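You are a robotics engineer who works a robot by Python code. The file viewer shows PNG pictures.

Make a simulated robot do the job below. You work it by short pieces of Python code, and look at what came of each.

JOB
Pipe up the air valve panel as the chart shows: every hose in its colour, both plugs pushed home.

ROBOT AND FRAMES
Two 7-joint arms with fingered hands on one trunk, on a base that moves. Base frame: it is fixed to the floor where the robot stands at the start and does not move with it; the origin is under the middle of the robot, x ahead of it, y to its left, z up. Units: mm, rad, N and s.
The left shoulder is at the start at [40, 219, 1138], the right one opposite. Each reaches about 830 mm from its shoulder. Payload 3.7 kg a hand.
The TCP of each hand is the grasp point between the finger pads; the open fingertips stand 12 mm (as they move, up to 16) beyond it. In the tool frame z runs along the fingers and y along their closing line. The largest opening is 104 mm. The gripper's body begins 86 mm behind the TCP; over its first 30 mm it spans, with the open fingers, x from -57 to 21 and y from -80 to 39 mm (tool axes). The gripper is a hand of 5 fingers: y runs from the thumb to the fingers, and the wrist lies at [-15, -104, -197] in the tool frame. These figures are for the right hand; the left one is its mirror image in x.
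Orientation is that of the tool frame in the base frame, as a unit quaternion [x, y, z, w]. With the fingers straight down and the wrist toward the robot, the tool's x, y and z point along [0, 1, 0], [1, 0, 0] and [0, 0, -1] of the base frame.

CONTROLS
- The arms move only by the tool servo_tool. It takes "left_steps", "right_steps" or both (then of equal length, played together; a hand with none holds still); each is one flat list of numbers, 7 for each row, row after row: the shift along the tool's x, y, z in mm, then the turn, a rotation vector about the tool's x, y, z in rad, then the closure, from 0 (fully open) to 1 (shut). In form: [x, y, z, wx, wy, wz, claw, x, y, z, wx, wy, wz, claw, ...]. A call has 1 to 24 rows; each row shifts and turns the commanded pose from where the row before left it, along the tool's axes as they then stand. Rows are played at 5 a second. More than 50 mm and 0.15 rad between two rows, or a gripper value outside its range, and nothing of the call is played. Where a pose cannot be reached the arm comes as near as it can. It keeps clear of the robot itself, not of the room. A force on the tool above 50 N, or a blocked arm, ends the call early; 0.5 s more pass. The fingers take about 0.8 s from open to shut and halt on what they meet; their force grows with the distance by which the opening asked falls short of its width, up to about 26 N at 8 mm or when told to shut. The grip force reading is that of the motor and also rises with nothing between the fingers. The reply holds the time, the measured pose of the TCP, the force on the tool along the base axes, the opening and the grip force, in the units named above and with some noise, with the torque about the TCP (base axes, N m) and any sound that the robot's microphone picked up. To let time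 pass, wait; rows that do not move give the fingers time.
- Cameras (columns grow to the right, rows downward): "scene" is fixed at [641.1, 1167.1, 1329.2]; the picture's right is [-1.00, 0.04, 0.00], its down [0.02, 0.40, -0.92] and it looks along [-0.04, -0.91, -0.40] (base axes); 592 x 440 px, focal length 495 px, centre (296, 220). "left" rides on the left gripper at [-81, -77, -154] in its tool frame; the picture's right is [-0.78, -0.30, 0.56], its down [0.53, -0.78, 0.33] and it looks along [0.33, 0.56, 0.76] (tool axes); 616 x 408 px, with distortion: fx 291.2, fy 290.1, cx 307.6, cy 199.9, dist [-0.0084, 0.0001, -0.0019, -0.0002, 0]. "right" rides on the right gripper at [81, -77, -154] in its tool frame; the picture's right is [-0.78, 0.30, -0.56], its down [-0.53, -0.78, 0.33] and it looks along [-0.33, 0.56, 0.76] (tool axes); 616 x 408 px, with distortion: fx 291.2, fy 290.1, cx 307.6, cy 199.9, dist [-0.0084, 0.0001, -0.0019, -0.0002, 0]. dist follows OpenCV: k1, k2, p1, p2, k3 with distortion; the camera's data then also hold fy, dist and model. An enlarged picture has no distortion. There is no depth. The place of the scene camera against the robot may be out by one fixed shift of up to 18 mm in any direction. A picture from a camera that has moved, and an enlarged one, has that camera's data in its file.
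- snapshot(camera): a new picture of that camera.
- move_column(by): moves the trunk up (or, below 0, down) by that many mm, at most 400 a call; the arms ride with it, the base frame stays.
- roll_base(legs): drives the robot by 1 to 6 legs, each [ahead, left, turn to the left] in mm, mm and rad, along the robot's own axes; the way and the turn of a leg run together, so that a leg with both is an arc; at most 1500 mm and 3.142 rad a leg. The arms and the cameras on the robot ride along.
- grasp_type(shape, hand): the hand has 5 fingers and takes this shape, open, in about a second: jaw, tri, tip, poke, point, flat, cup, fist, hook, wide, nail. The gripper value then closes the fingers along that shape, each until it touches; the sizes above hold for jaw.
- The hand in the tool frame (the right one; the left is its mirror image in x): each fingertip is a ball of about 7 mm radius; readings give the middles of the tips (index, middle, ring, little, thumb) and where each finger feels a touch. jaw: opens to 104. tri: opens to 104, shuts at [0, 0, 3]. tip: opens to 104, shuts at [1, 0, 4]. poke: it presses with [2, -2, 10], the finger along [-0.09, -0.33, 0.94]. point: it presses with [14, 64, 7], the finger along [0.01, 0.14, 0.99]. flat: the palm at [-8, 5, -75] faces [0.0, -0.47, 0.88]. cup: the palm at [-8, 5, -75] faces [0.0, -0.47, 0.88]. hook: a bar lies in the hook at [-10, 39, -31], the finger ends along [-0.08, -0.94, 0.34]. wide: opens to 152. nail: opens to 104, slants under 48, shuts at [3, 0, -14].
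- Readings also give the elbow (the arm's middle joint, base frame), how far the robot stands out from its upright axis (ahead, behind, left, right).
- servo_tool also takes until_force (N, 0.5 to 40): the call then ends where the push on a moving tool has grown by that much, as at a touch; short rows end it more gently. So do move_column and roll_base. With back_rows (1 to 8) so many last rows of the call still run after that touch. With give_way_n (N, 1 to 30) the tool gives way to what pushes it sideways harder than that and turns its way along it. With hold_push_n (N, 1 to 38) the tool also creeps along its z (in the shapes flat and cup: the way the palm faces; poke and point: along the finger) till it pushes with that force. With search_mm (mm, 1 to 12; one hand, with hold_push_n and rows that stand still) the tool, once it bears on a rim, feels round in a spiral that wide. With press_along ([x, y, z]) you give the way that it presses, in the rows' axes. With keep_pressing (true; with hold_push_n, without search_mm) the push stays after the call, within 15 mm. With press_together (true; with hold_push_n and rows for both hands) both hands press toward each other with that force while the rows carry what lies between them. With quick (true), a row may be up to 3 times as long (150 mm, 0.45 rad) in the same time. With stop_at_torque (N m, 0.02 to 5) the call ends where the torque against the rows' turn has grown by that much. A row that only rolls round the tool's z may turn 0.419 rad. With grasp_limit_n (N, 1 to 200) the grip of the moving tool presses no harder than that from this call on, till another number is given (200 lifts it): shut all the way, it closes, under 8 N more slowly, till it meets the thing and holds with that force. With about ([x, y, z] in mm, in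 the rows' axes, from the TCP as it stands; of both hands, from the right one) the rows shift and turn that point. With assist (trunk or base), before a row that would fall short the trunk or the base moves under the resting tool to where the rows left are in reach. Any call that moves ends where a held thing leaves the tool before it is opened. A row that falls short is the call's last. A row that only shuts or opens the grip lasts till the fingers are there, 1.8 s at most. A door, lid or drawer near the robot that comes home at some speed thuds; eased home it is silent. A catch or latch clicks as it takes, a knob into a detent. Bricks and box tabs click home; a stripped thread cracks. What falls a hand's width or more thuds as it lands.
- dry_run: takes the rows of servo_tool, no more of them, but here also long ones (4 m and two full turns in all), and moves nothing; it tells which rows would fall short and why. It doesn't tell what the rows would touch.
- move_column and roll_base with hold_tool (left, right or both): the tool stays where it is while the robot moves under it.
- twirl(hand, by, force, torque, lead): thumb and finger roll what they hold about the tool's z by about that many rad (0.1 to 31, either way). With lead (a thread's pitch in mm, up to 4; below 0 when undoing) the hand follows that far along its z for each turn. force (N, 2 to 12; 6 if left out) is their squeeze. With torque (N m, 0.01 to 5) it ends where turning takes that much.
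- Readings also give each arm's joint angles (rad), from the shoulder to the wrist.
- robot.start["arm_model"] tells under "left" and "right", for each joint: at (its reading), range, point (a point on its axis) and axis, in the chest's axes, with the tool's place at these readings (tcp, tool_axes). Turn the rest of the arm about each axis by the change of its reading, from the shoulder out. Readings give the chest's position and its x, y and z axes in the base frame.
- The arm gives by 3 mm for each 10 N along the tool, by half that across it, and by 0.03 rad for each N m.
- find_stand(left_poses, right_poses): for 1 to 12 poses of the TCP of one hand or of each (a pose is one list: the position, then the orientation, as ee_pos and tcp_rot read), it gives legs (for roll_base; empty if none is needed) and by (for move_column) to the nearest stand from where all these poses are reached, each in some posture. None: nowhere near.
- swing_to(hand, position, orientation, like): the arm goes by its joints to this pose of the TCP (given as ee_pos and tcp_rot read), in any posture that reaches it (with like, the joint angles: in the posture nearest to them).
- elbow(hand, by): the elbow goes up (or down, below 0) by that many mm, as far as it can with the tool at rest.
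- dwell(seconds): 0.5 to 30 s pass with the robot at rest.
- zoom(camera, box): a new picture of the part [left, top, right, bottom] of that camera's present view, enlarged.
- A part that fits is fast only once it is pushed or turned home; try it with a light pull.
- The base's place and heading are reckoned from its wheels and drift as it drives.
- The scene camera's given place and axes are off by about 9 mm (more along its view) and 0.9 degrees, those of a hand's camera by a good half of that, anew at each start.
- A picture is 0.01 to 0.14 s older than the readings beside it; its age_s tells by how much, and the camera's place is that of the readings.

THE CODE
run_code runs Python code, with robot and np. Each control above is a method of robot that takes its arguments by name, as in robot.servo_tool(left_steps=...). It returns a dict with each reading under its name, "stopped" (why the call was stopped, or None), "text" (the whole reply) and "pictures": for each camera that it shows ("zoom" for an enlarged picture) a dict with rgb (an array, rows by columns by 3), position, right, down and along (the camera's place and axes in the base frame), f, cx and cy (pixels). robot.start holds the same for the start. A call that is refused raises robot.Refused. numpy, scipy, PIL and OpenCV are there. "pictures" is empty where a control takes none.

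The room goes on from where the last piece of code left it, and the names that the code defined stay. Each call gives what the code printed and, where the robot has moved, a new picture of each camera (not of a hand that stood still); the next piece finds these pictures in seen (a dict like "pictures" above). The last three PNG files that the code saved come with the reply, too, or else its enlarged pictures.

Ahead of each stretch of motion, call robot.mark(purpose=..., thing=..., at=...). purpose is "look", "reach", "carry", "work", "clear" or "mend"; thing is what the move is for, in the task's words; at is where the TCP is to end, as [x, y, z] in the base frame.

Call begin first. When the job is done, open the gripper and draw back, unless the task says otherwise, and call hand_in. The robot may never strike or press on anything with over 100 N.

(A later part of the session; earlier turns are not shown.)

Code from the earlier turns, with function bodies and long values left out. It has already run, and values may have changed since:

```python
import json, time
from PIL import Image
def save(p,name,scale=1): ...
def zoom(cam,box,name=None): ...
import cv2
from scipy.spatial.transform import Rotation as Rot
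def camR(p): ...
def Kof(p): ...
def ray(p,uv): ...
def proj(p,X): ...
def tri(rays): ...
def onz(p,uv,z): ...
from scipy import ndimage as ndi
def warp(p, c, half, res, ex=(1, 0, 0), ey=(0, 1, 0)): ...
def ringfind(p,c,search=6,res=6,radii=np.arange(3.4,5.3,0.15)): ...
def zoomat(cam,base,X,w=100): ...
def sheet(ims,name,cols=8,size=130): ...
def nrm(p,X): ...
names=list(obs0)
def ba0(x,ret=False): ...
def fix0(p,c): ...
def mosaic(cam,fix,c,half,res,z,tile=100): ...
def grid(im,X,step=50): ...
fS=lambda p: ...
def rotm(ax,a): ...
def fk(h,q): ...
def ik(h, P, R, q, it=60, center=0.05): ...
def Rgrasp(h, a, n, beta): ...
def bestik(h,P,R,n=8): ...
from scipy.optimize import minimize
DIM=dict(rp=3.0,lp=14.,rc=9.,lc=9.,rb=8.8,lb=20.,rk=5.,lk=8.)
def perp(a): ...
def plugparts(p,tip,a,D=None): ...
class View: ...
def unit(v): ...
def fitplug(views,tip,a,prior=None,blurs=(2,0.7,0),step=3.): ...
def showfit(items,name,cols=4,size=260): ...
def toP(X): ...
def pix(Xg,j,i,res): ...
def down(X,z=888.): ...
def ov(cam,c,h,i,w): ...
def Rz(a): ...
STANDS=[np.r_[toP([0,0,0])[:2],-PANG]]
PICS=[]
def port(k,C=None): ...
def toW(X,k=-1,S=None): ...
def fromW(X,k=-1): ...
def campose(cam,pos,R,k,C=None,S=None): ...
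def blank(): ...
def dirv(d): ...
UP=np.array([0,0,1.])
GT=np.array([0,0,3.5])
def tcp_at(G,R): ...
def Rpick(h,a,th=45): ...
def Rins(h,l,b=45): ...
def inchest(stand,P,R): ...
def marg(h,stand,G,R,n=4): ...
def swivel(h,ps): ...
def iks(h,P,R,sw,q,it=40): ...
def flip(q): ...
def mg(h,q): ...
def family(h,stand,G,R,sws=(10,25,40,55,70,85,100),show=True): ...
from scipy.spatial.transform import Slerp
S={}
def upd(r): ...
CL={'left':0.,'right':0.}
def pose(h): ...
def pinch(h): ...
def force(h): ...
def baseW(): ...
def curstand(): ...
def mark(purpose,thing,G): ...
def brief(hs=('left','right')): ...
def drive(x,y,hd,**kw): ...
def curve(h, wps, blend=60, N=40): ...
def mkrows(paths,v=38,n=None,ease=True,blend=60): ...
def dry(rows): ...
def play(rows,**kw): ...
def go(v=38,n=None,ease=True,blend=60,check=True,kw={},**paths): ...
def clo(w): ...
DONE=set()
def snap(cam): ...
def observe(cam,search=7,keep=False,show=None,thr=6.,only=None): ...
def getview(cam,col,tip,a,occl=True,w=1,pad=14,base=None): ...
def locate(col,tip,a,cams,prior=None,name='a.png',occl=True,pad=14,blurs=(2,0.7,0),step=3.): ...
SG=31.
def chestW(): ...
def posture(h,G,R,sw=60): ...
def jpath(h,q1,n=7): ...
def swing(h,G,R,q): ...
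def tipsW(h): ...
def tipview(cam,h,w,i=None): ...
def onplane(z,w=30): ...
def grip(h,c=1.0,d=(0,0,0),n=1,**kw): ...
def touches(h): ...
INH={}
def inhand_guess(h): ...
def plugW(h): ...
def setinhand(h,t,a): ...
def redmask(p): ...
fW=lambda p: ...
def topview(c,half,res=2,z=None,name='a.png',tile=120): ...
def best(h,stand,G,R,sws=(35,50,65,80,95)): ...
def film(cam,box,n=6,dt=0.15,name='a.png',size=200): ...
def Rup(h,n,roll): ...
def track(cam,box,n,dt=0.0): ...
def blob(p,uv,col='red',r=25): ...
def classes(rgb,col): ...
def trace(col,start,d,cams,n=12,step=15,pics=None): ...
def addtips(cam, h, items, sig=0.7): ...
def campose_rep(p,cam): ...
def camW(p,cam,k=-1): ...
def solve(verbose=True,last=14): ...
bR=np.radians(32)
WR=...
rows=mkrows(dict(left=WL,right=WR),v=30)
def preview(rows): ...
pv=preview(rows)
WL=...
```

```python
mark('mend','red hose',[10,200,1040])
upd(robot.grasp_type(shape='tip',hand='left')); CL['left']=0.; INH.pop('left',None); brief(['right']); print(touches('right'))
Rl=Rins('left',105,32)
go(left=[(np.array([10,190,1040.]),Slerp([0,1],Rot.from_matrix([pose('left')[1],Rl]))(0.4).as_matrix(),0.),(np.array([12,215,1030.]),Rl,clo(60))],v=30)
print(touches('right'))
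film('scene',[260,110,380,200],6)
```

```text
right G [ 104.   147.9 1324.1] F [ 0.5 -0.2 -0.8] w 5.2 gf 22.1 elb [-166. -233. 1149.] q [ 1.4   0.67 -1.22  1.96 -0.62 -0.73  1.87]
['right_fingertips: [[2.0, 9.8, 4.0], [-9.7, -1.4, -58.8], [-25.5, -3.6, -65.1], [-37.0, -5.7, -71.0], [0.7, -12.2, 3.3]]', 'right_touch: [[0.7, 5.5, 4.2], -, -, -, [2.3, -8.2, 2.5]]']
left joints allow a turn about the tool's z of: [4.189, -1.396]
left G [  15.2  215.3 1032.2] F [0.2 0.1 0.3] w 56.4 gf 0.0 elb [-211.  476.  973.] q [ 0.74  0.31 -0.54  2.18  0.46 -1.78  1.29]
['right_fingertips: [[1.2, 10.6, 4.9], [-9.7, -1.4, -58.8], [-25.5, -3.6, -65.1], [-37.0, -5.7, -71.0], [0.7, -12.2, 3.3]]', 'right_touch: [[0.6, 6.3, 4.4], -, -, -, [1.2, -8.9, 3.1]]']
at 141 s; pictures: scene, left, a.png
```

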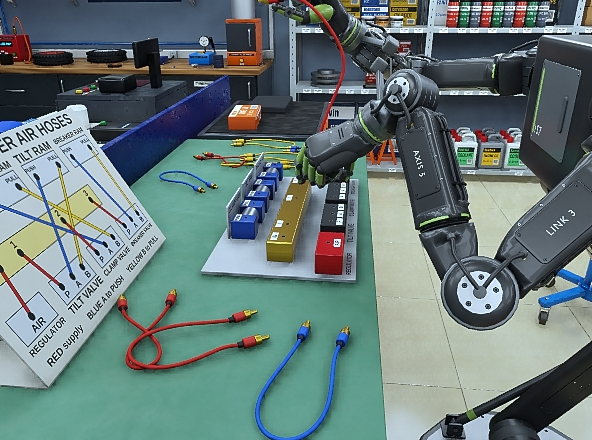

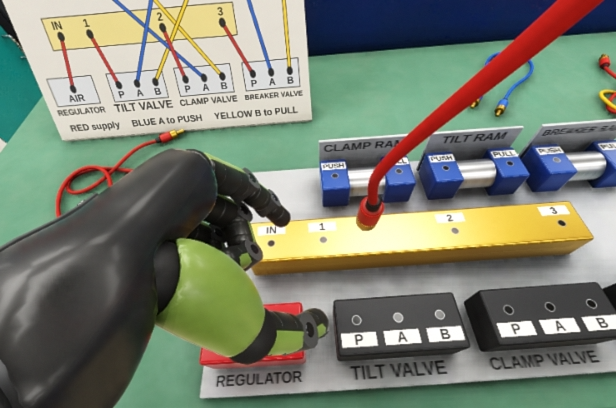

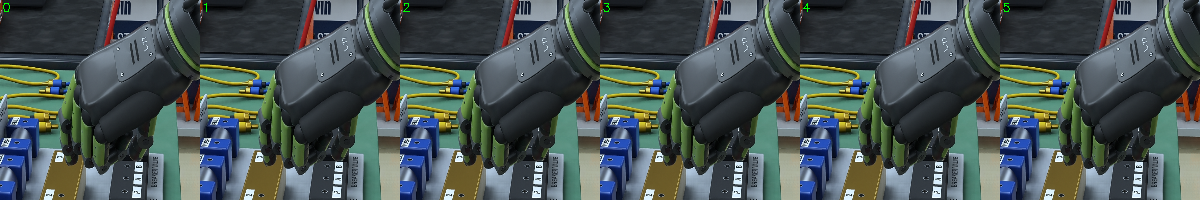

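```python
def observe(cam,search=7,keep=False,show=None,thr=6.,only=None):
    base=snap(cam); bw=camW(base,cam); obs=[];ims=[];ds=[]; todo=[]
    for k in (only or names):
        if k in DONE: continue
        X=port(k); c=camR(bw)@(X-bw['position'])
        if c[2]<60 or abs(c[0]/c[2])>1.02 or abs(c[1]/c[2])>0.66 or (bw['position'][2]-X[2])/np.linalg.norm(c)<0.25: continue
        todo.append((k,proj(bw,X),291/c[2]*(search+8)))
    while todo:
        k0,uv0,m0=todo[0]; w=float(np.clip(m0*13,130,308)); h_=w*408/616
        best_=None
        for du in (-.3,0,.3):
            for dv in (-.25,0,.25):
                l=np.clip(uv0[0]+du*w-w/2,0,616-w); t=np.clip(uv0[1]+dv*h_-h_/2,0,408-h_)
                ins=[x for x in todo if x[0]==k0 or (l+x[2]<x[1][0]<l+w-x[2] and t+x[2]<x[1][1]<t+h_-x[2])]
                if best_ is None or len(ins)>len(best_[0]): best_=(ins,l,t)
        ins,l,t=best_; p=camW(robot.zoom(camera=cam,box=[float(l),float(t),float(l+w),float(t+h_)])['pictures']['zoom'],cam)
        for k,uv,m in ins:
            X=port(k); P,s,r,vis=ringfind(p,X,search=search,radii=(3.8,4.0)); ims.append((f'{k} {s:.1f}',vis))
            if s>thr: obs.append(('port',k,nrm(p,P),0.0005)); ds.append(P-X)
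        todo=[x for x in todo if x[0] not in [i[0] for i in ins]]
    if show and ims: sheet(ims,show,10,100)
    else: blank()
    if len(obs)>=1:
        ds=np.array(ds); med=np.median(ds,0); ok=np.linalg.norm(ds-med,axis=1)<3.5; obs=[o for o,k in zip(obs,ok) if k]
        print(cam,'ports',len(obs),'offset',med[:2],'spread',ds[ok].std(0)[:2] if ok.any() else '')
        if len(obs)>=2: pos,R=campose_rep(base,cam); PICS.append(dict(cam=cam,stand=len(STANDS)-1,pos=pos,R=R,obs=obs,keep=keep))
        return {o[1]:d for o,d in zip(obs,ds[ok])}
    print(cam,'no ports'); return {}
observe('left',6,True); 
sheet([('L0',tipview('left','left',100,0)),('L1',tipview('left','left',100,1))],'b.png',2,400)
def wobble(cam,col,uv,n=10,r=30):
    o=[]
    for i in range(n):
        p=snap(cam); l,t=int(max(uv[0]-r,0)),int(max(uv[1]-r,0)); g,c,d,li=classes(p['rgb'][t:t+2*r,l:l+2*r],col); w=ndi.binary_opening(c>0.5,iterations=6)*1.+1e-9; yy,xx=np.mgrid[t:t+w.shape[0],l:l+w.shape[1]]
        o.append([(xx*w).sum()/w.sum(),(yy*w).sum()/w.sum()])
    o=np.array(o); print('wobble px',np.ptp(o,axis=0).round(1),o.mean(0).round(1)); return o
wobble('left','red',(370,213),r=40)
```

```text
left ports 15 offset [-0.88 -3.12] spread [0.45 0.65]
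wobble px [12.1  8. ] [343.1 208.7]
at 148 s; pictures: z.png, b.png
```

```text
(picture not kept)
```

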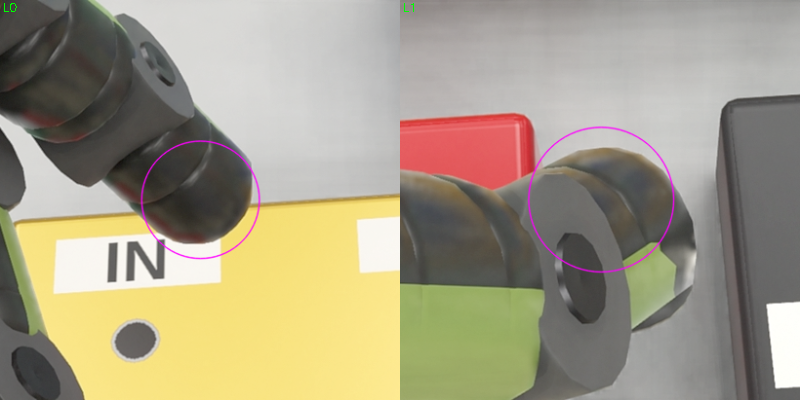

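```python
upd(robot.dwell(seconds=3)); brief(); print(touches('left'))
solve()
sheet([('L0',tipview('left','left',100,0)),('L1',tipview('left','left',100,1))],'b.png',2,400)
o=wobble('left','red',(345,210),r=40,n=4)
pL=camW(snap('left'),'left'); oo,dd=ray(pL,o.mean(0)); X=oo+dd*205; print(X)
vert=lambda t,a:2000*(a[0]**2+a[1]**2)
t,a=locate('red',X-[0,0,31],-UP,['left'],vert); vA=locate.vs[0]
```

```text
left G [  15.3  215.4 1032.1] F [ 0.3 -0.6  0.4] w 59.3 gf 0.0 elb [-213.  473.  973.] q [ 0.74  0.31 -0.54  2.18  0.46 -1.78  1.29]
right G [ 103.6  149.8 1324.3] F [ 0.3 -0.7  0.6] w 6.0 gf 22.0 elb [-164. -234. 1149.] q [ 1.4   0.67 -1.22  1.97 -0.62 -0.73  1.87]
['left_fingertips: [[-0.2, 37.2, 4.0], [9.4, -4.4, -47.6], [25.0, -7.2, -54.5], [36.4, -7.7, -60.9], [0.6, -38.0, 3.0]]']
left [ 6.23 -3.58  2.78 -0.42 -0.74 -0.19] +- [0.83 0.67 0.74]
right [-3.26  3.84 -0.92 -0.23 -0.47 -0.08] +- [0.41 0.47 0.86]
scene [11.5   3.89 10.83  0.07  1.03  0.1 ] +- [1.98 0.71 1.79]
scale 0.9877 zp 931.7 +- 0.6 stand [-493.03 -188.05    8.93] cost 30.4
(5, 'right', 16, 2.7, array([ 0.04, -0.32,  0.65, -0.65, -0.87,  1.18]))
(6, 'right', 2, 1.1, array([0., 0., 0., 0., 0., 0.]))
(7, 'left', 15, 0.8, array([ 0.28,  0.35, -1.1 , -0.09,  0.77, -0.55]))
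wobble px [0.6 1.4] [335.4 209.6]
[  51.95  188.02 1035.95]
tip [  36.9  192.3 1016.5] a [ 0.04  0.08 -1.  ] G [  35.5  189.9 1047.4] az 59 scores [237]
at 156 s; pictures: scene, b.png, a.png
```

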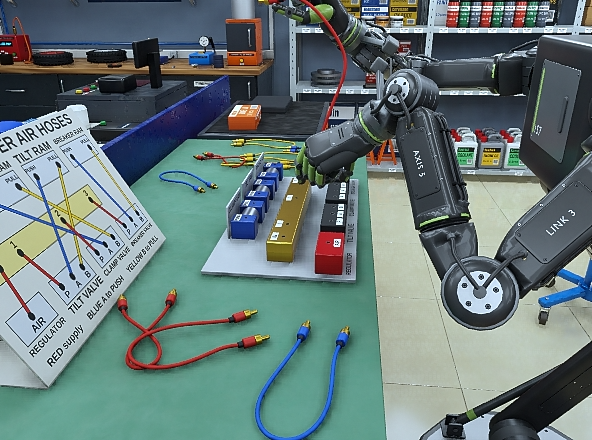

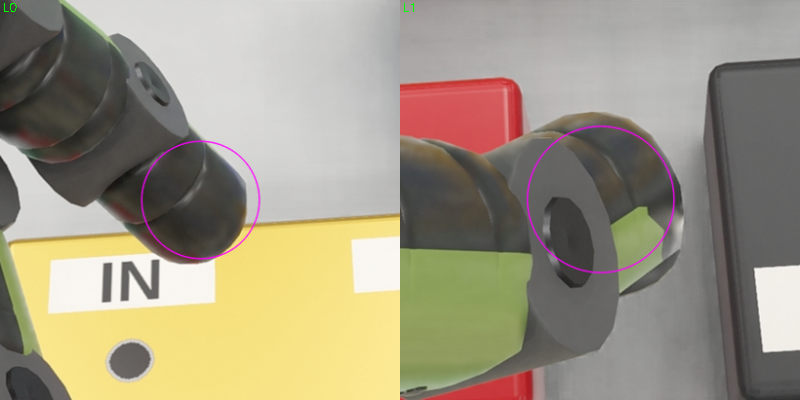

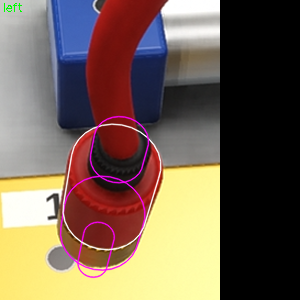

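```python
GB=t-a*31+np.array([1.5,0,-3]); Rl=Rins('left',100,32)
mark('mend','red hose',GB)
go(left=[(GB,Rl,clo(34))],n=5)
upd(robot.dwell(seconds=0.5)); print(touches('left'))
t,a=locate('red',GB-UP*31,-UP,['left'],vert); vB=locate.vs[0]; P,R=pose('left'); print('plug centre in tool',R.T@(t-a*31-P),R.T@a)
t2,a2,s=fitplug([vA,vB],t,a,vert); print('2 views',R.T@(t2-a2*31-P),R.T@a2)
sheet([('L',tipview('left','left',140)),('2v',vB.draw(t2,a2,400))],'b.png',2,400)
```

```text
left joints allow a turn about the tool's z of: [4.014, -1.745]
left G [  37.6  188.8 1041.8] F [ 0.4 -0.1 -0.1] w 34.7 gf 0.1 elb [-191.  455.  986.] q [ 0.82  0.25 -0.56  2.04  0.51 -1.73  1.22]
['left_fingertips: [[0.6, 23.8, 3.8], [7.8, -3.9, -47.0], [25.0, -7.2, -54.5], [36.4, -7.7, -60.9], [-0.1, -25.2, 2.5]]']
tip [  38.3  192.3 1006.9] a [-0.02  0.04 -1.  ] G [  38.9  190.9 1037.9] az 113 scores [150]
plug centre in tool [3.59 1.79 5.79] [ 0.57 -0.01  0.82]
2 views [-2.6  -3.29 -4.83] [0.56 0.09 0.82]
at 160 s; pictures: scene, left, a.png, b.png
```

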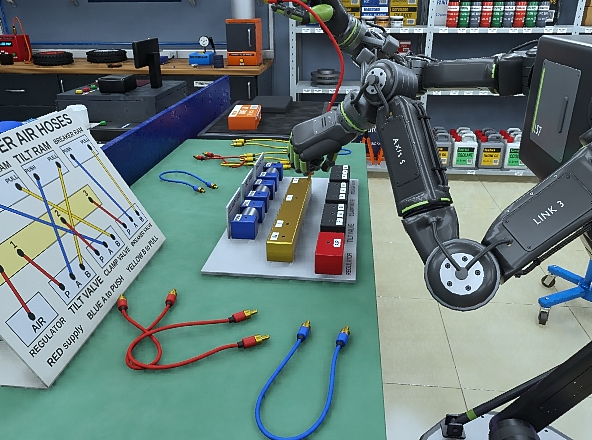

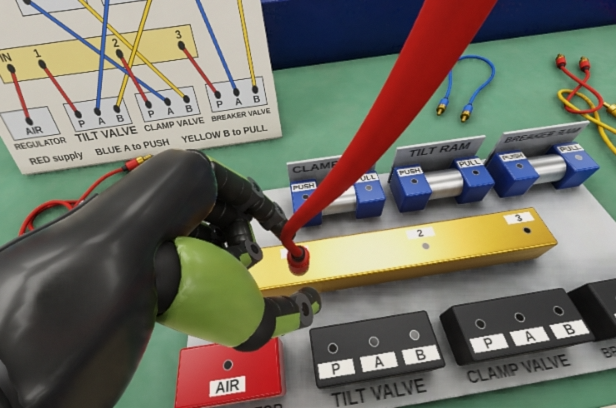

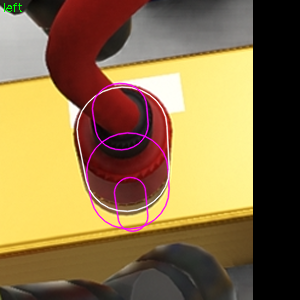

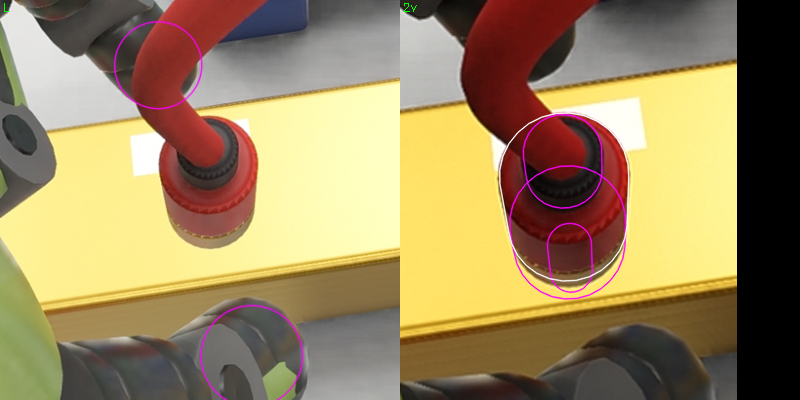

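```python
t,a=locate('red',t,a,['scene','left'],vert); P,R=pose('left'); c=R.T@(t-a*31-P); print('plug centre in tool',c,R.T@a)
zoom('scene',[262,130,362,204],'b.png')
```

```text
tip [  44.8  193.3 1003.7] a [ 0.05  0.05 -1.  ] G [  43.2  191.7 1034.7] az 45 scores [61, 154]
plug centre in tool [5.31 6.22 8.52] [0.56 0.06 0.83]
at 164 s; pictures: a.png, b.png
```

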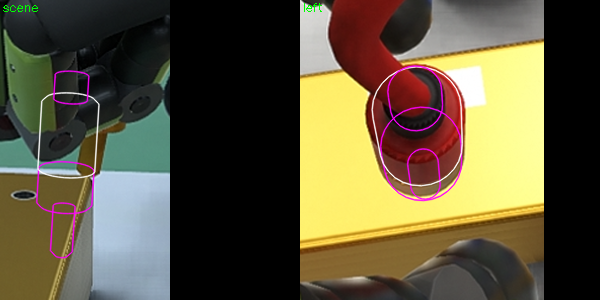

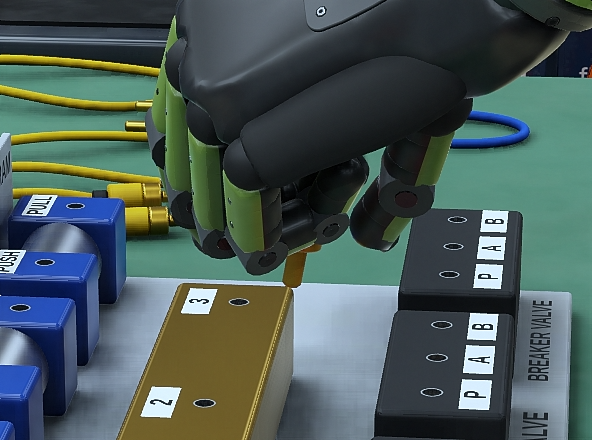

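```python
pz=camW(zoom('scene',[262,130,362,204]),'scene')
def onray(p,uv,s=0,w=40):
    o,d=ray(p,uv); return lambda t,a: w*np.sum(np.cross(t-a*s-o,d)**2)
pr1,pr2=onray(pz,(291.5,288)),onray(pz,(297,254),12.8,20)
t,a=locate('red',[38,192,1012],-UP,['left'],lambda t,a:pr1(t,a)+pr2(t,a)+500*(a[0]**2+a[1]**2)); P,R=pose('left'); c=R.T@(t-a*31-P); print('plug centre in tool',c,R.T@a)
```

```text
tip [  37.6  189.6 1022.6] a [ 0.08 -0.01 -1.  ] G [  35.2  190.  1053.5] az 350 scores [118]
plug centre in tool [-4.87 -1.97 -7.29] [0.5  0.07 0.86]
at 167 s; pictures: a.png
```

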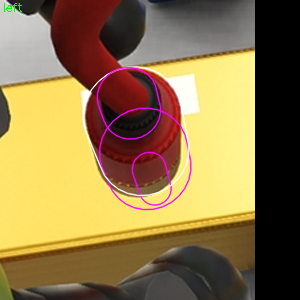

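```python
pl=camW(zoom('left',[248,226,350,294],'a.png'),'left'); ps=camW(zoom('scene',[262,130,362,204]),'scene')
im=ps['rgb'].copy()
for x in tipsW('left')+[pinch('left')-UP*31]:
    uv=proj(ps,x); cv2.circle(im,(int(uv[0]),int(uv[1])),int(7*ps['f']/((x-ps['position'])@ps['along'])),(255,0,255),1)
Image.fromarray(im).save('b.png'); print(pl['f'],(pinch('left')-pl['position'])@pl['along'],proj(pl,pinch('left')),DIM)
```

```text
1746.4 186.6539293742518 [297.33 222.57] {'rp': 2.7, 'lp': 12.8, 'rc': 6.8, 'lc': 9.4, 'rb': 7.0, 'lb': 17.8, 'rk': 4.1, 'lk': 6.0}
at 168 s; pictures: a.png, b.png
```

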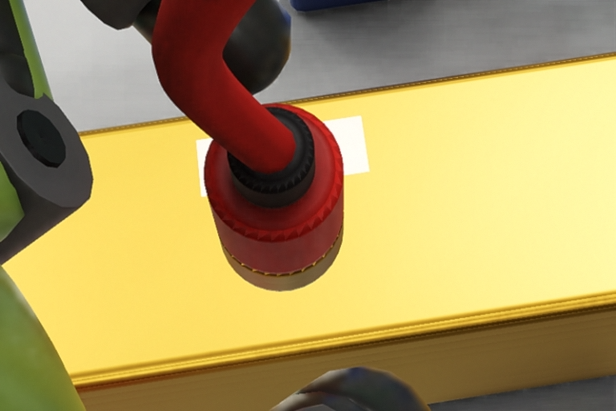

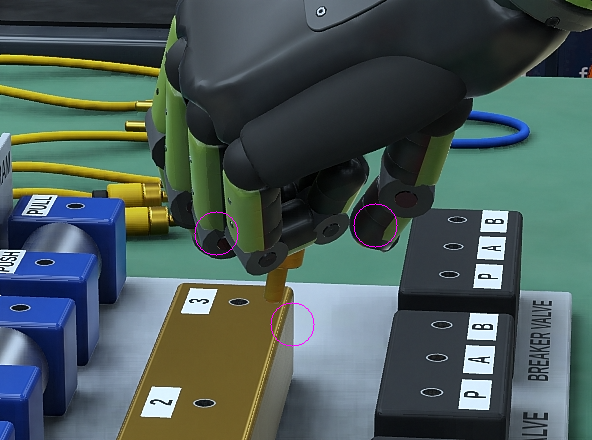

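```python
def sway(h,col,n=12):
    o=[]
    for i in range(n):
        p=camW(robot.zoom(camera=h,box=[248,226,350,294] if h=='left' else [258,216,360,284])['pictures']['zoom'],h); g,c,d,li=classes(p['rgb'],col)
        m=ndi.binary_fill_holes(ndi.binary_closing(c>0.5,iterations=3)); D=ndi.distance_transform_edt(m); k=np.unravel_index(D.argmax(),D.shape); yy,xx=np.nonzero(D>D.max()-3)
        u0=proj(p,pinch(h)); sc=p['f']/187; o.append([(xx.mean()-u0[0])/sc,(yy.mean()-u0[1])/sc,D.max()])
    return np.array(o)
print(sway('left','red').T); blank()
```

```text
[[-2.49 -2.49 -2.49 -2.49 -2.49 -2.49 -2.49 -2.49 -2.49 -2.49 -2.49 -2.49]
 [-4.82 -4.82 -4.82 -4.82 -4.82 -4.82 -4.82 -4.82 -4.82 -4.82 -4.82 -4.82]
 [69.01 69.01 69.01 69.01 69.01 69.01 69.01 69.01 69.01 69.01 69.01 69.01]]
at 168 s; pictures: z.png
```

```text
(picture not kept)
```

```python
DIM.update(rp=2.7,lp=12.7,rc=6.7,lc=9.3,rb=6.85,lb=17.7,rk=4.1,lk=6.)
pr1,pr2=onray(ps,(272,303)),onray(ps,(283,267),12.7,20)
t,a=locate('red',[40,192,1018],-UP,['left'],lambda t,a:pr1(t,a)+pr2(t,a)+200*(a[0]**2+a[1]**2)); P,R=pose('left'); c=R.T@(t-a*31-P); print('plug centre in tool',c,R.T@a)
Rl=Rgrasp('left',unit(a-UP),dirv(100),np.radians(32))
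go(left=[(t-a*31,Rl,clo(28))],n=3,ease=False); upd(robot.dwell(seconds=0.6))
print(sway('left','red',8).T)
sheet([('L',tipview('left','left',140)),('S',tipview('scene','left',100))],'b.png',2,400)
```

```text
tip [  43.3  191.6 1018.3] a [ 0.16  0.04 -0.99] G [  38.3  190.4 1048.9] az 14 scores [140]
plug centre in tool [-2.62  1.13 -3.32] [0.53 0.17 0.83]
left joints allow a turn about the tool's z of: [4.014, -1.571]
left G [  39.2  190.5 1049.2] F [ 0.3 -0.1  0.5] w 30.5 gf 0.1 elb [-192.  459.  986.] q [ 0.82  0.27 -0.58  2.09  0.45 -1.7   1.21]
[[-5.84 -6.09 -6.63 -6.47 -6.48 -6.51 -6.44 -6.46]
 [-0.29 -0.32 -0.9  -0.66 -0.63 -0.62 -0.3   0.1 ]
 [37.66 37.66 37.64 37.48 37.85 37.66 37.66 37.58]]
at 171 s; pictures: scene, left, a.png, b.png
```

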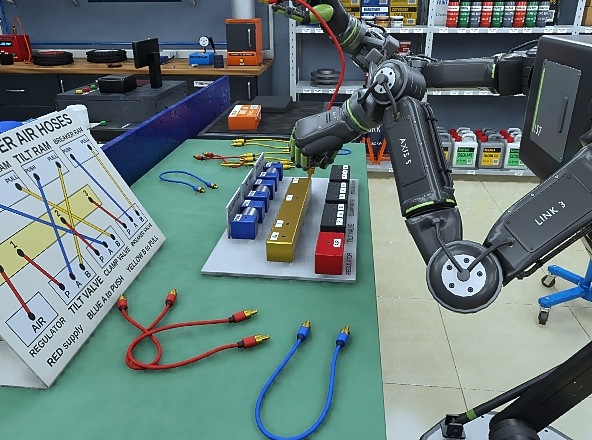

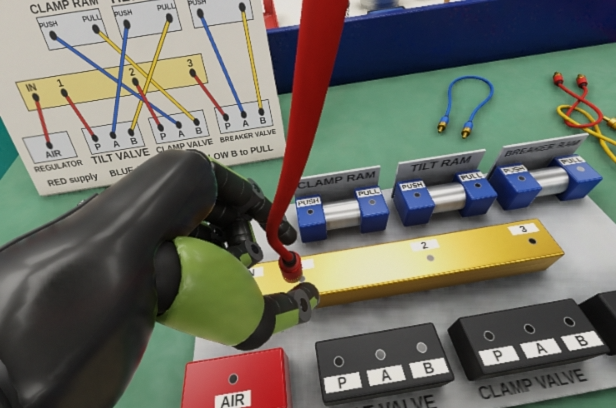

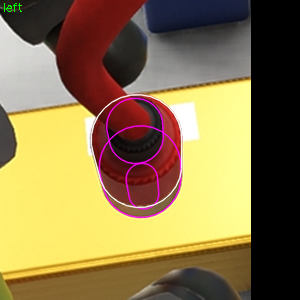

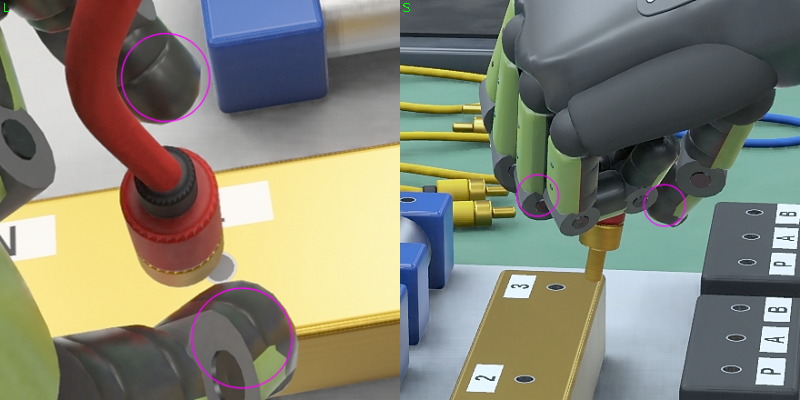

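```python
zoom('scene',[250,0,450,150],'a.png'); save(snap('right'),'b.png'); brief(); print(touches('right'))
```

```text
left G [  39.1  190.6 1049.3] F [ 0.8  1.1 -0.5] w 30.5 gf 0.0 elb [-192.  459.  986.] q [ 0.81  0.27 -0.58  2.09  0.45 -1.7   1.21]
right G [ 104.1  150.7 1324.3] F [0. 0. 0.] w 5.1 gf 21.9 elb [-163. -234. 1149.] q [ 1.4   0.67 -1.22  1.97 -0.62 -0.73  1.87]
['right_fingertips: [[1.3, 8.8, 4.5], [-9.7, -1.4, -58.8], [-25.5, -3.6, -65.1], [-37.0, -5.7, -71.0], [-0.6, -13.3, 3.4]]', 'right_touch: [[1.0, 5.0, 4.2], -, -, -, [0.4, -7.8, 2.6]]']
at 171 s; pictures: a.png, b.png
```

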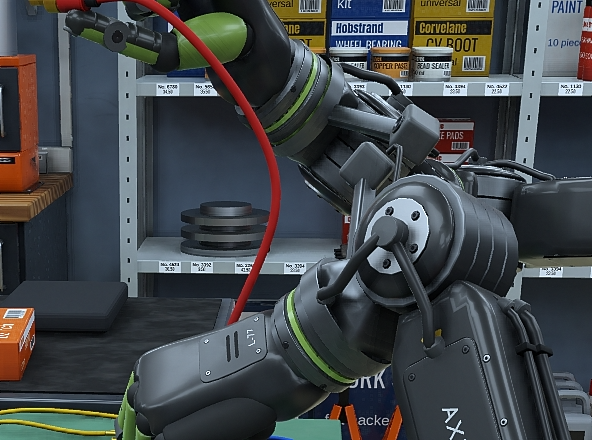

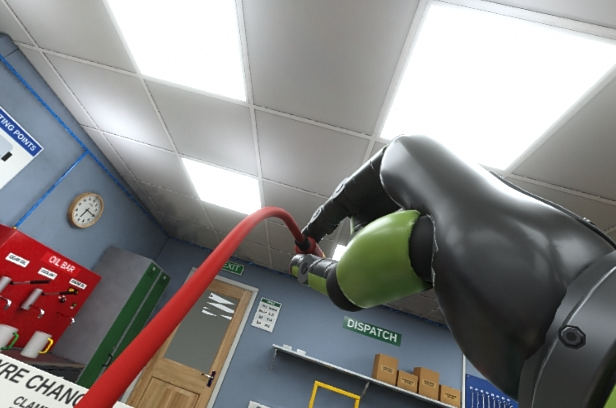

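```python
def own(h,col,guess=None,sy=3.,name='a.png',quiet=False):
    P,R=pose(h); t,a=guess if guess is not None else plugW(h); a0=a.copy(); yv=R[:,1]; G=P+R@GT
    pr=lambda t,a: 3*(((t-a*31-G)@yv)/sy)**2+400*np.sum((a-a0)**2)
    v=getview(h,col,t,a,True,1,10); t,a,s=fitplug([v],t,a,pr,blurs=(1.5,0.5,0),step=2.5)
    if name: showfit([(h,v,t,a)],name,size=300)
    c=t-a*31-G; e=unit(np.cross(yv,a)); 
    if not quiet: print(h,'offset lateral %.1f y %.1f along %.1f'%(c@e,c@yv,c@a),'a',a,'score %.0f'%s)
    return t,a,e*(c@e),c
G=pinch('left'); t,a,de,c=own('left','red',(G+unit(a-UP)*31,unit(a-UP)))
R=pose('left')[1]; d=R.T@de
r=play({'left':np.array([[*d,0,0,0,clo(24)],[0,0,0,0,0,0,1],[0,0,0,0,0,0,1],[0,0,0,0,0,0,1]],float)},grasp_limit_n=12); brief(['left']); print(touches('left'))
sheet([('L',tipview('left','left',140)),('S',tipview('scene','left',100))],'b.png',2,400)
```

```text
left offset lateral 9.8 y -6.3 along -19.4 a [-0.24  0.2  -0.95] score 194
left joints allow a turn about the tool's z of: [4.014, -1.571]
left G [  35.7  199.7 1053. ] F [ 0.2  0.3 -0.3] w 0.0 gf 12.3 elb [-195.  466.  986.] q [ 0.81  0.29 -0.56  2.11  0.47 -1.71  1.2 ]
['left_fingertips: [[-2.2, 3.4, 3.9], [9.5, -4.1, -47.1], [24.7, -7.4, -55.6], [35.7, -7.7, -61.4], [0.6, -7.0, 2.8]]']
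at 174 s; pictures: scene, left, a.png, b.png
```

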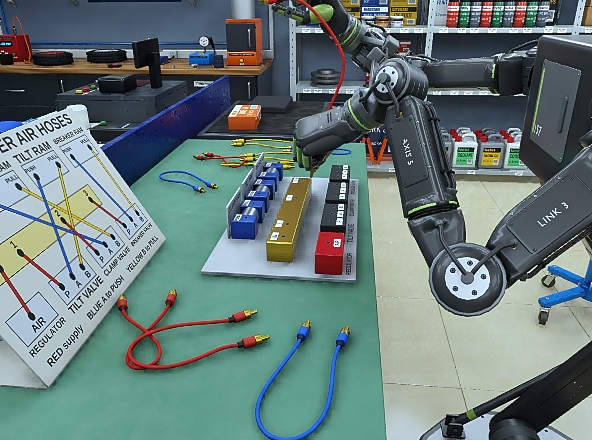

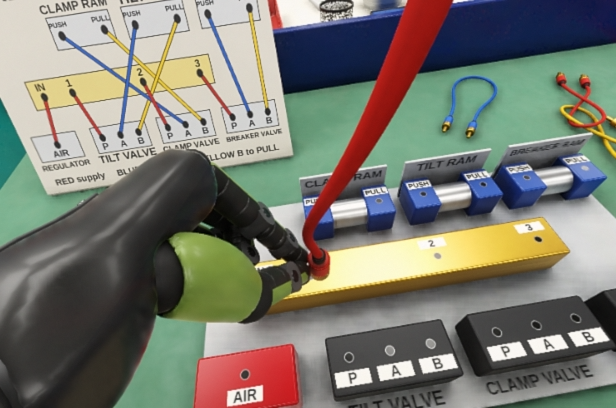

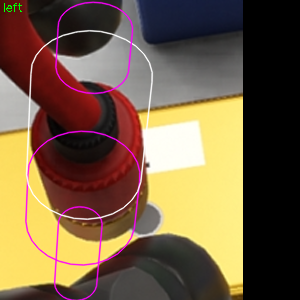

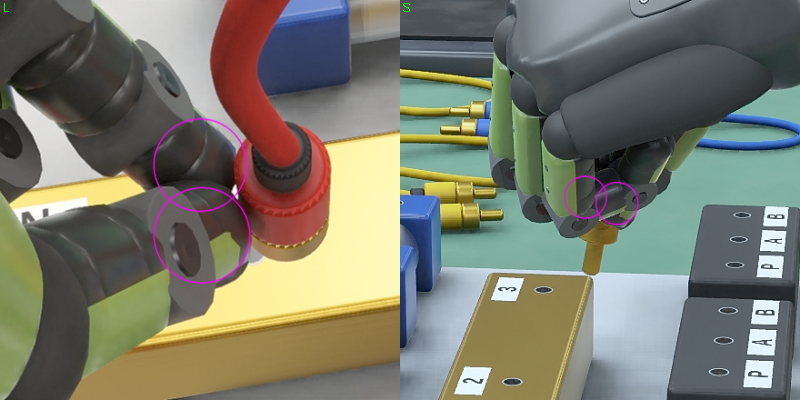

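```python
def samp(im,pts):
    return cv2.remap(im,pts[None,:,0].astype(np.float32),pts[None,:,1].astype(np.float32),cv2.INTER_LINEAR,borderMode=cv2.BORDER_REPLICATE)[0]
def resamp(q,n):
    q2=np.r_[q,q[:1]]; d=np.diff(q2,axis=0); L=np.hypot(d[:,0],d[:,1]); cs=np.r_[0,np.cumsum(L)]; u=(np.arange(n)+.5)*cs[-1]/n
    i=np.searchsorted(cs,u)-1; P=q2[i]+d[i]*((u-cs[i])/L[i])[:,None]; N=np.c_[d[i,1],-d[i,0]]/L[i][:,None]
    if ((P-q.mean(0))*N).sum()<0: N=-N
    return P,N,cs[-1]/n
class View:
    def __init__(S,p,col,tip,a,occl=True,w=1,pad=14):
        S.p=dict(p);S.p['_R']=camR(p);S.w=w;S.col=col; H,W=p['rgb'].shape[:2]
        pts=np.concatenate([q for l,q in plugparts(S.p,tip,a)]); S.sc=p['f']/((tip-a*25-p['position'])@S.p['_R'][2]); m=pad*S.sc
        S.l,S.t=np.clip(pts.min(0)-m,0,[W-8,H-8]).astype(int); S.r,S.b=np.clip(pts.max(0)+m,[S.l+8,S.t+8],[W,H]).astype(int)
        S.k=min(3,6/S.sc); crop=np.asarray(p['rgb'])[S.t:S.b,S.l:S.r].astype(np.uint8)
        S.im=cv2.resize(crop,None,fx=S.k,fy=S.k,interpolation=cv2.INTER_CUBIC if S.k>1 else cv2.INTER_AREA); S.px=S.sc*S.k
        g,c,d,li=classes(S.im,col); S.cls=np.dstack([np.clip(1-np.maximum(g,c)-d-li,0,1),g,c,d]).astype(np.float32)
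        lab=cv2.cvtColor((S.im/255.).astype(np.float32),cv2.COLOR_RGB2Lab); lab[...,0]*=0.8; S.lab=lab; S.cache={}; S.set(0)
    def set(S,blur):
        if blur not in S.cache:
            s=max(blur,0.16)*S.px; S.cache[blur]=(cv2.GaussianBlur(S.cls,(0,0),s),cv2.GaussianBlur(S.lab,(0,0),s))
        S.C,S.L=S.cache[blur]; S.d=max(blur*0.9,0.3)*S.px
    def polys(S,tip,a,D=None): return [(l,((q-[S.l,S.t]+0.5)*S.k-0.5)) for l,q in plugparts(S.p,tip,a,D)]
    def score(S,tip,a,D=None):
        ps=S.polys(tip,a,D); rs=[resamp(q,44) for l,q in ps]; Pn=[];Nn=[];Wn=[];Ln=[]
        for i,((l,q),(P,N,dl)) in enumerate(zip(ps,rs)):
            vis=np.ones(len(P))
            for P2,N2,_ in rs[i+1:]: vis*=np.clip(((P@N2.T-(P2*N2).sum(1)).max(1))/(0.8*S.px),0,1)
            Pn.append(P);Nn.append(N);Wn.append(vis*dl/S.px);Ln.append(np.full(len(P),l))
        P=np.concatenate(Pn);N=np.concatenate(Nn);Wt=np.concatenate(Wn);L=np.concatenate(Ln); n=len(P); ar=np.arange(n)
        C=samp(S.C,np.r_[P-N*(S.d+.3*S.px),P+N*(S.d+.3*S.px)]); I=samp(S.L,np.r_[P-N*S.d,P+N*S.d])
        con=np.linalg.norm(I[:n]-I[n:],axis=1); con=con/(con+14); pin=C[ar,L]; pout=C[n+ar,L]
        s=con*(0.12+pin)*(1-0.45*pout*(S.col!='yellow'))*np.where(L==3,0.8,1)-0.25*C[:n,0]
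        return S.w*6*float(s@Wt)
    def draw(S,tip,a,size=300):
        f=size/max(S.im.shape[:2]); im=cv2.resize(S.im,None,fx=f,fy=f,interpolation=cv2.INTER_CUBIC)
        for l,q in S.polys(tip,a): cv2.polylines(im,[np.round(((q+.5)*f-.5)*16).astype(np.int32)],True,(255,0,255) if l!=2 else (255,255,255),1,cv2.LINE_AA,4)
        out=np.zeros((size+1,size+1,3),np.uint8); out[:im.shape[0],:im.shape[1]]=im; return out[:size,:size]
def fitplug(views,tip,a,prior=None,blurs=(1.0,0.45,0),step=2.,search=0,nstart=2):
    a0=unit(a); c0=np.array(tip,float)-a0*28; starts=[c0]
    tot=lambda t,aa: -sum(v.score(t,aa) for v in views)+(prior(t,aa) if prior else 0)
    if search:
        for v in views: v.set(1.0)
        R=views[0].p['_R']; g=np.arange(-search,search+.1,2.); d=unit(c0-views[0].p['position']); e1,e2=perp(d)
        cs=np.array([c0+e1*x+e2*y for x in g for y in g]); sc=np.array([views[0].score(c+a0*28,a0) for c in cs]); starts=[]
        for k in np.argsort(-sc):
            if all(np.linalg.norm(cs[k]-s)>4.5 for s in starts): starts.append(cs[k])
            if len(starts)>=nstart: break
        if len(views)>1:
            for i,c in enumerate(starts):
                d=unit(c-views[0].p['position']); cc=[c+d*x for x in np.arange(-2*search,2*search+.1,1.5)]; starts[i]=cc[int(np.argmin([tot(x+a0*28,a0) for x in cc]))]
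    res=[]
    for c in starts:
        a=a0; stp=step
        for bl in blurs:
            for v in views: v.set(bl)
            e1,e2=perp(a); d=unit(c-views[0].p['position']); B=np.c_[np.c_[perp(d)],d*(2.5 if len(views)==1 else 1)]
            def un(x): aa=unit(a+(e1*x[3]+e2*x[4])/18); return c+B@x[:3]+aa*28,aa
            o=minimize(lambda x:tot(*un(x)),np.zeros(5),method='Nelder-Mead',options=dict(initial_simplex=np.r_[np.zeros((1,5)),np.eye(5)*stp],xatol=0.08,fatol=0.3,maxfev=220))
            t,a=un(o.x); c=t-a*28; stp=max(stp*0.55,0.6)
        res.append((t,a,-o.fun))
    return max(res,key=lambda r:r[2])
def locate(col,tip,a,cams,prior=None,name='a.png',pad=14,search=6,quiet=False):
    tip=np.array(tip,float);a=unit(a); vs=[getview(c,col,tip,a,True,1,max(pad,search+6)) for c in cams]
    t,aa,s=fitplug(vs,tip,a,prior,search=search)
    if name: showfit([(c,v,t,aa) for c,v in zip(cams,vs)],name,size=300)
    if not quiet: print('tip',t.round(1),'a',aa.round(3),'G',(t-aa*SG).round(1),'az %.0f'%(np.degrees(np.arctan2(aa[1],aa[0]))%360),'scores',[round(v.score(t,aa)) for v in vs])
    locate.vs=vs
    return t,aa
def own(h,col,guess=None,sy=4.,name='a.png',quiet=False,search=8):
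    P,R=pose(h); t,a=guess if guess is not None else plugW(h); a0=a.copy(); yv=R[:,1]; G=P+R@GT
    pr=lambda t,a: 1*(((t-a*31-G)@yv)/sy)**2+300*np.sum((a-a0)**2)
    v=getview(h,col,t,a,True,1,search+6); t,a,s=fitplug([v],t,a,pr,search=search)
    if name: showfit([(h,v,t,a)],name,size=300)
    c=t-a*31-G; e=unit(np.cross(yv,a)); own.v=v
    if not quiet: print(h,'offset lateral %.1f y %.1f along %.1f'%(c@e,c@yv,c@a),'a',a,'score %.0f'%s)
    return t,a,e*(c@e),c
t0=time.time(); t,a,de,c=own('left','red',(np.array([40,186,1018.]),-UP)); print(t,time.time()-t0)
t2,a2=locate('red',t,a,['left','scene'],name='b.png',search=4)
items=[]
for v0,tt in ((vA,[36.9,192.3,1016.5]),(vB,[38,192,1016])):
    v=View(v0.p,'red',np.array(tt),-UP); r_=fitplug([v],tt,-UP,lambda t,a:300*(a[0]**2+a[1]**2),search=8); print(r_); items.append(('old',v,r_[0],r_[1]))
showfit(items,'c.png')
```

```text
left offset lateral -13.0 y -5.1 along -1.5 a [ 0.15  0.01 -0.99] score 291
[  37.44  186.23 1023.37] 4.9991676807403564
tip [  38.7  185.6 1022.1] a [ 0.16 -0.   -0.99] G [  33.6  185.8 1052.7] az 358 scores [257, 144]
(array([  33.06,  192.91, 1028.85]), array([ 0.15,  0.06, -0.99]), np.float64(364.81171856421264))
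(array([  36.72,  191.82, 1024.49]), array([ 0.15,  0.05, -0.99]), np.float64(313.22638243698077))
at 175 s; pictures: a.png, b.png, c.png
```

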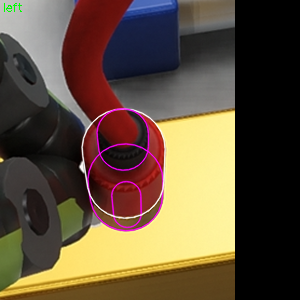

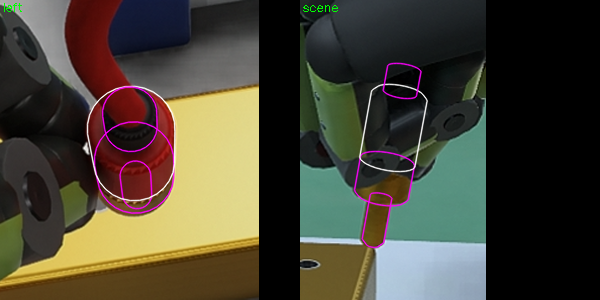

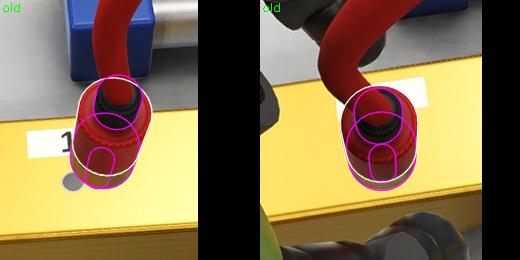

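```python
Rl=Rgrasp('left',unit([0.13,0.02,-1]),dirv(100),np.radians(32))
mark('mend','red hose',[33,193,1053])
go(left=[(np.array([33,193.5,1052.5]),Rl,clo(28))],n=7,ease=False); upd(robot.dwell(seconds=2))
g=(pinch('left')+unit([0.13,0.02,-1])*31,unit([0.13,0.02,-1]))
for i in range(3): t,a,de,c=own('left','red',g,search=6)
```

```text
left joints allow a turn about the tool's z of: [4.189, -1.571]
left G [  33.2  194.9 1052.8] F [-0.2 -0.3 -0.9] w 29.1 gf 0.0 elb [-198.  463.  980.] q [ 0.79  0.29 -0.58  2.14  0.43 -1.68  1.21]
left offset lateral -7.5 y -1.4 along -2.1 a [ 0.15  0.01 -0.99] score 331
left offset lateral -7.5 y -1.5 along -2.1 a [ 0.15  0.01 -0.99] score 329
left offset lateral -7.5 y -1.5 along -2.2 a [ 0.15  0.01 -0.99] score 323
at 179 s; pictures: scene, left, a.png
```

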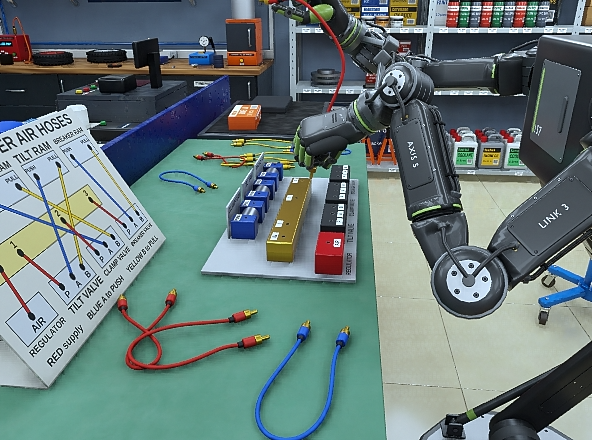

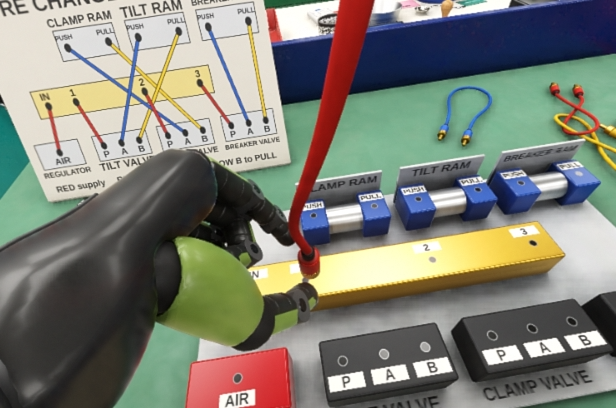

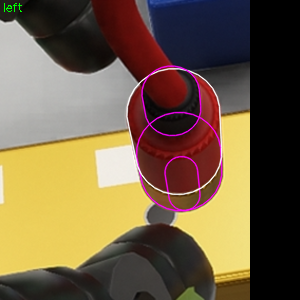

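```python
upd(robot.dwell(seconds=8))
for i in range(4):
    t,a,de,c=own('left','red',g,search=6); upd(robot.dwell(seconds=0.5+0.15*i)); print(S['t'])
```

```text
left offset lateral 2.4 y 5.3 along -0.0 a [ 0.15  0.03 -0.99] score 311
188.1
left offset lateral 3.1 y 5.6 along -0.7 a [ 0.15  0.03 -0.99] score 307
188.8
left offset lateral 3.1 y 5.4 along -1.3 a [ 0.16  0.03 -0.99] score 312
189.6
left offset lateral 3.1 y 5.6 along -0.8 a [ 0.15  0.03 -0.99] score 301
190.5
at 191 s; pictures: scene, a.png
```

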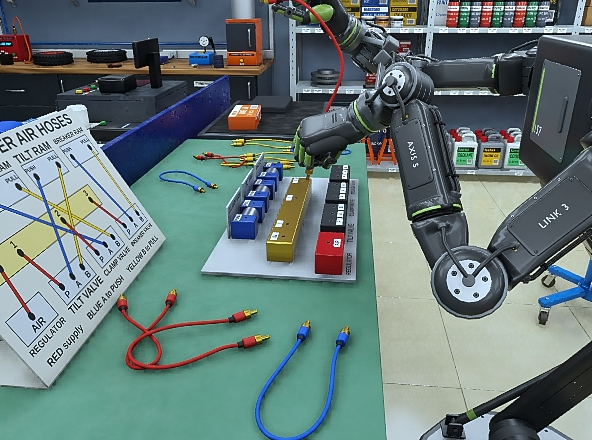

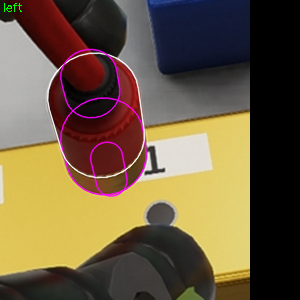

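```python
R=pose('left')[1]; d=R.T@de+[0,2,0]
play({'left':np.array([[*d,0,0,0,clo(25)],[0,0,0,0,0,0,clo(25)]],float)})
t,a,de,c=own('left','red',(t,a),search=4)
if np.linalg.norm(de)<1.7:
    r=play({'left':np.array([[0,0,0,0,0,0,1]]*3,float)},grasp_limit_n=12); brief(['left']); print(touches('left'))
    t,a,de,c=own('left','red',(t,a),search=4,sy=1)
sheet([('L',tipview('left','left',140)),('S',tipview('scene','left',100))],'b.png',2,400)
```

```text
left offset lateral 0.1 y 4.1 along -1.6 a [ 0.15  0.03 -0.99] score 321
left joints allow a turn about the tool's z of: [4.189, -1.571]
left G [  32.3  198.6 1052.2] F [-0.4 -0.1 -0.3] w 7.9 gf 11.6 elb [-196.  466.  985.] q [ 0.79  0.29 -0.58  2.14  0.43 -1.68  1.2 ]
['left_fingertips: [[-0.6, 10.0, 3.5], [9.0, -3.4, -53.5], [25.3, -6.1, -61.1], [36.0, -6.4, -66.5], [0.2, -12.6, 2.5]]', 'left_touch: [[-2.4, 5.3, 4.8], -, -, -, [-2.3, -8.0, 4.1]]']
left offset lateral -2.0 y -1.7 along -2.3 a [ 0.15  0.01 -0.99] score 228
at 194 s; pictures: scene, left, a.png, b.png
```

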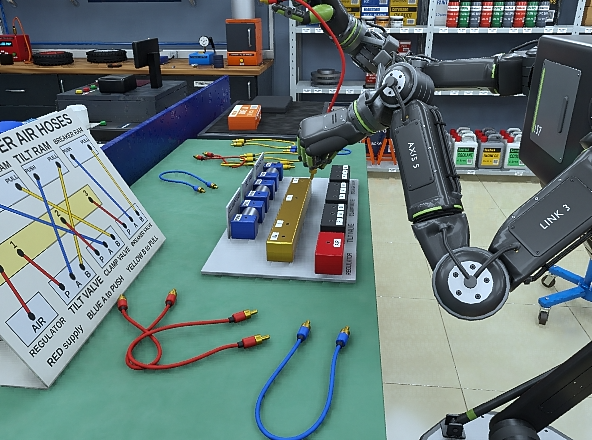

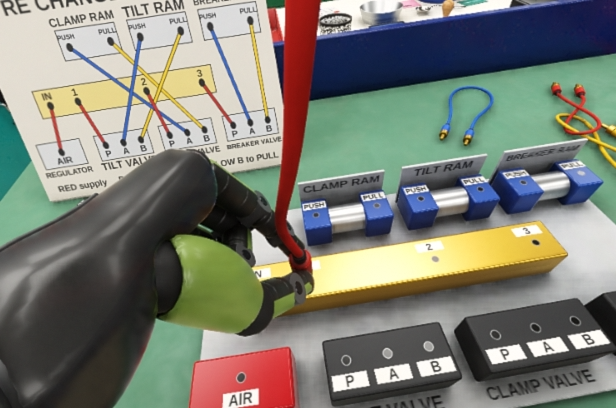

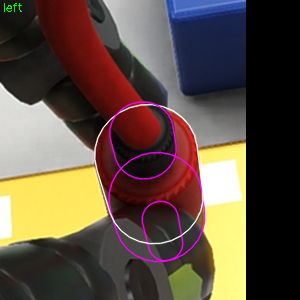

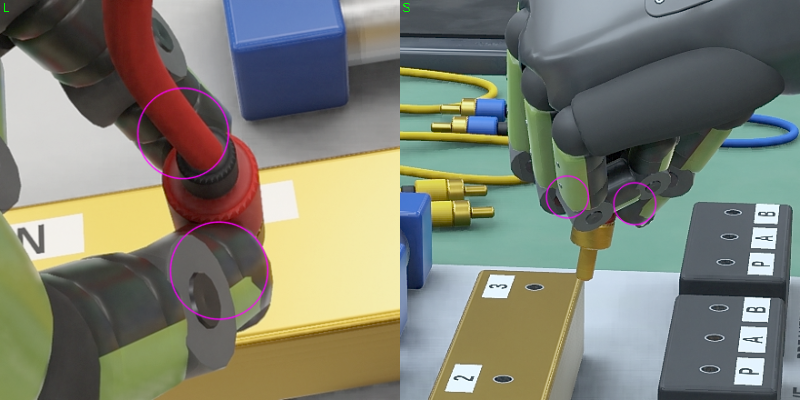

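```python
r=play({'left':np.array([[0,0,0,0,0,0,1]]*2,float)},grasp_limit_n=20); brief(['left']); print(touches('left'))
t,a=locate('red',t,a,['left','scene'],search=3); setinhand('left',t,a)
def Rplug(h,l,a=-UP):
    # tool rotation that puts the held plug along a, the hand leaning toward l
    ai=inhand_guess(h)[1]; ni=unit(-(np.array([0,0,1.])-ai*ai[2])); a=unit(a); n=dirv(l) if np.isscalar(l) else np.array(l,float); n=unit(n-a*(n@a))
    return np.c_[a,n,np.cross(a,n)]@np.c_[ai,ni,np.cross(ai,ni)].T
def Gtip(h,tip,R): return np.array(tip,float)-R@(inhand_guess(h)[0]-GT)
Rl=Rplug('left',105); Rr=Rplug('right',262)
mark('carry','red hose to manifold port 2',Gtip('left',port('M2')+[0,0,15],Rl))
go(left=[(Gtip('left',port('M2')+[0,15,55],Rl),Rl,None),(Gtip('left',port('M2')+[0,0,15],Rl),Rl,None)],right=[(np.array([70,-30,1230.]),Rplug('right',268,[1,0,-1]),None),(np.array([10,-105,1070.]),Rr,None)],v=28)
print(touches('left'),touches('right'))
```

```text
left joints allow a turn about the tool's z of: [4.189, -1.571]
left G [  32.2  198.6 1052.2] F [ 0.5 -0.2 -0.2] w 4.5 gf 20.3 elb [-196.  466.  985.] q [ 0.79  0.29 -0.58  2.14  0.43 -1.68  1.2 ]
['left_fingertips: [[-0.7, 9.0, 3.6], [8.0, -1.7, -59.8], [24.3, -4.3, -65.2], [37.2, -6.3, -71.3], [-1.2, -12.2, 2.9]]', 'left_touch: [[-1.7, 5.5, 5.2], -, -, -, [-2.4, -8.1, 3.9]]']
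tip [  35.5  196.6 1023.3] a [ 0.14  0.01 -0.99] G [  31.2  196.1 1054. ] az 6 scores [196, 194]
left in hand: tip [13.3 -0.8 29.4] a [0.52 0.01 0.85] beta 31.6 s 29.0 axis off [-1.9 -1.2  1.2]
left joints allow a turn about the tool's z of: [1.222, -1.745] | right joints allow a turn about the tool's z of: [2.793, -3.316]
left G [ 82.8  59.1 974.7] F [ 0.7 -0.4  0.1] w 4.5 gf 20.0 elb [-163.  379. 1009.] q [ 0.95  0.04 -0.95  1.62  0.29 -1.49  1.52]
right G [  10.  -105.  1070.9] F [-0.2  0.6  0.2] w 5.5 gf 21.9 elb [-362. -364. 1197.] q [ 1.76  1.43 -1.61  2.05  1.52 -0.86  0.99]
['left_fingertips: [[-0.7, 9.0, 3.6], [8.0, -1.7, -59.8], [24.3, -4.3, -65.2], [37.2, -6.3, -71.3], [-1.2, -12.2, 2.9]]', 'left_touch: [[-1.7, 4.5, 5.6], -, -, -, [-2.4, -8.4, 3.1]]'] ['right_fingertips: [[1.3, 8.8, 4.5], [-9.7, -1.4, -58.8], [-25.5, -3.6, -65.1], [-37.0, -5.7, -71.0], [0.0, -13.1, 3.6]]', 'right_touch: [[0.6, 6.1, 3.5], -, -, -, [0.1, -8.2, 3.8]]']
at 201 s; pictures: scene, right, left, a.png
```

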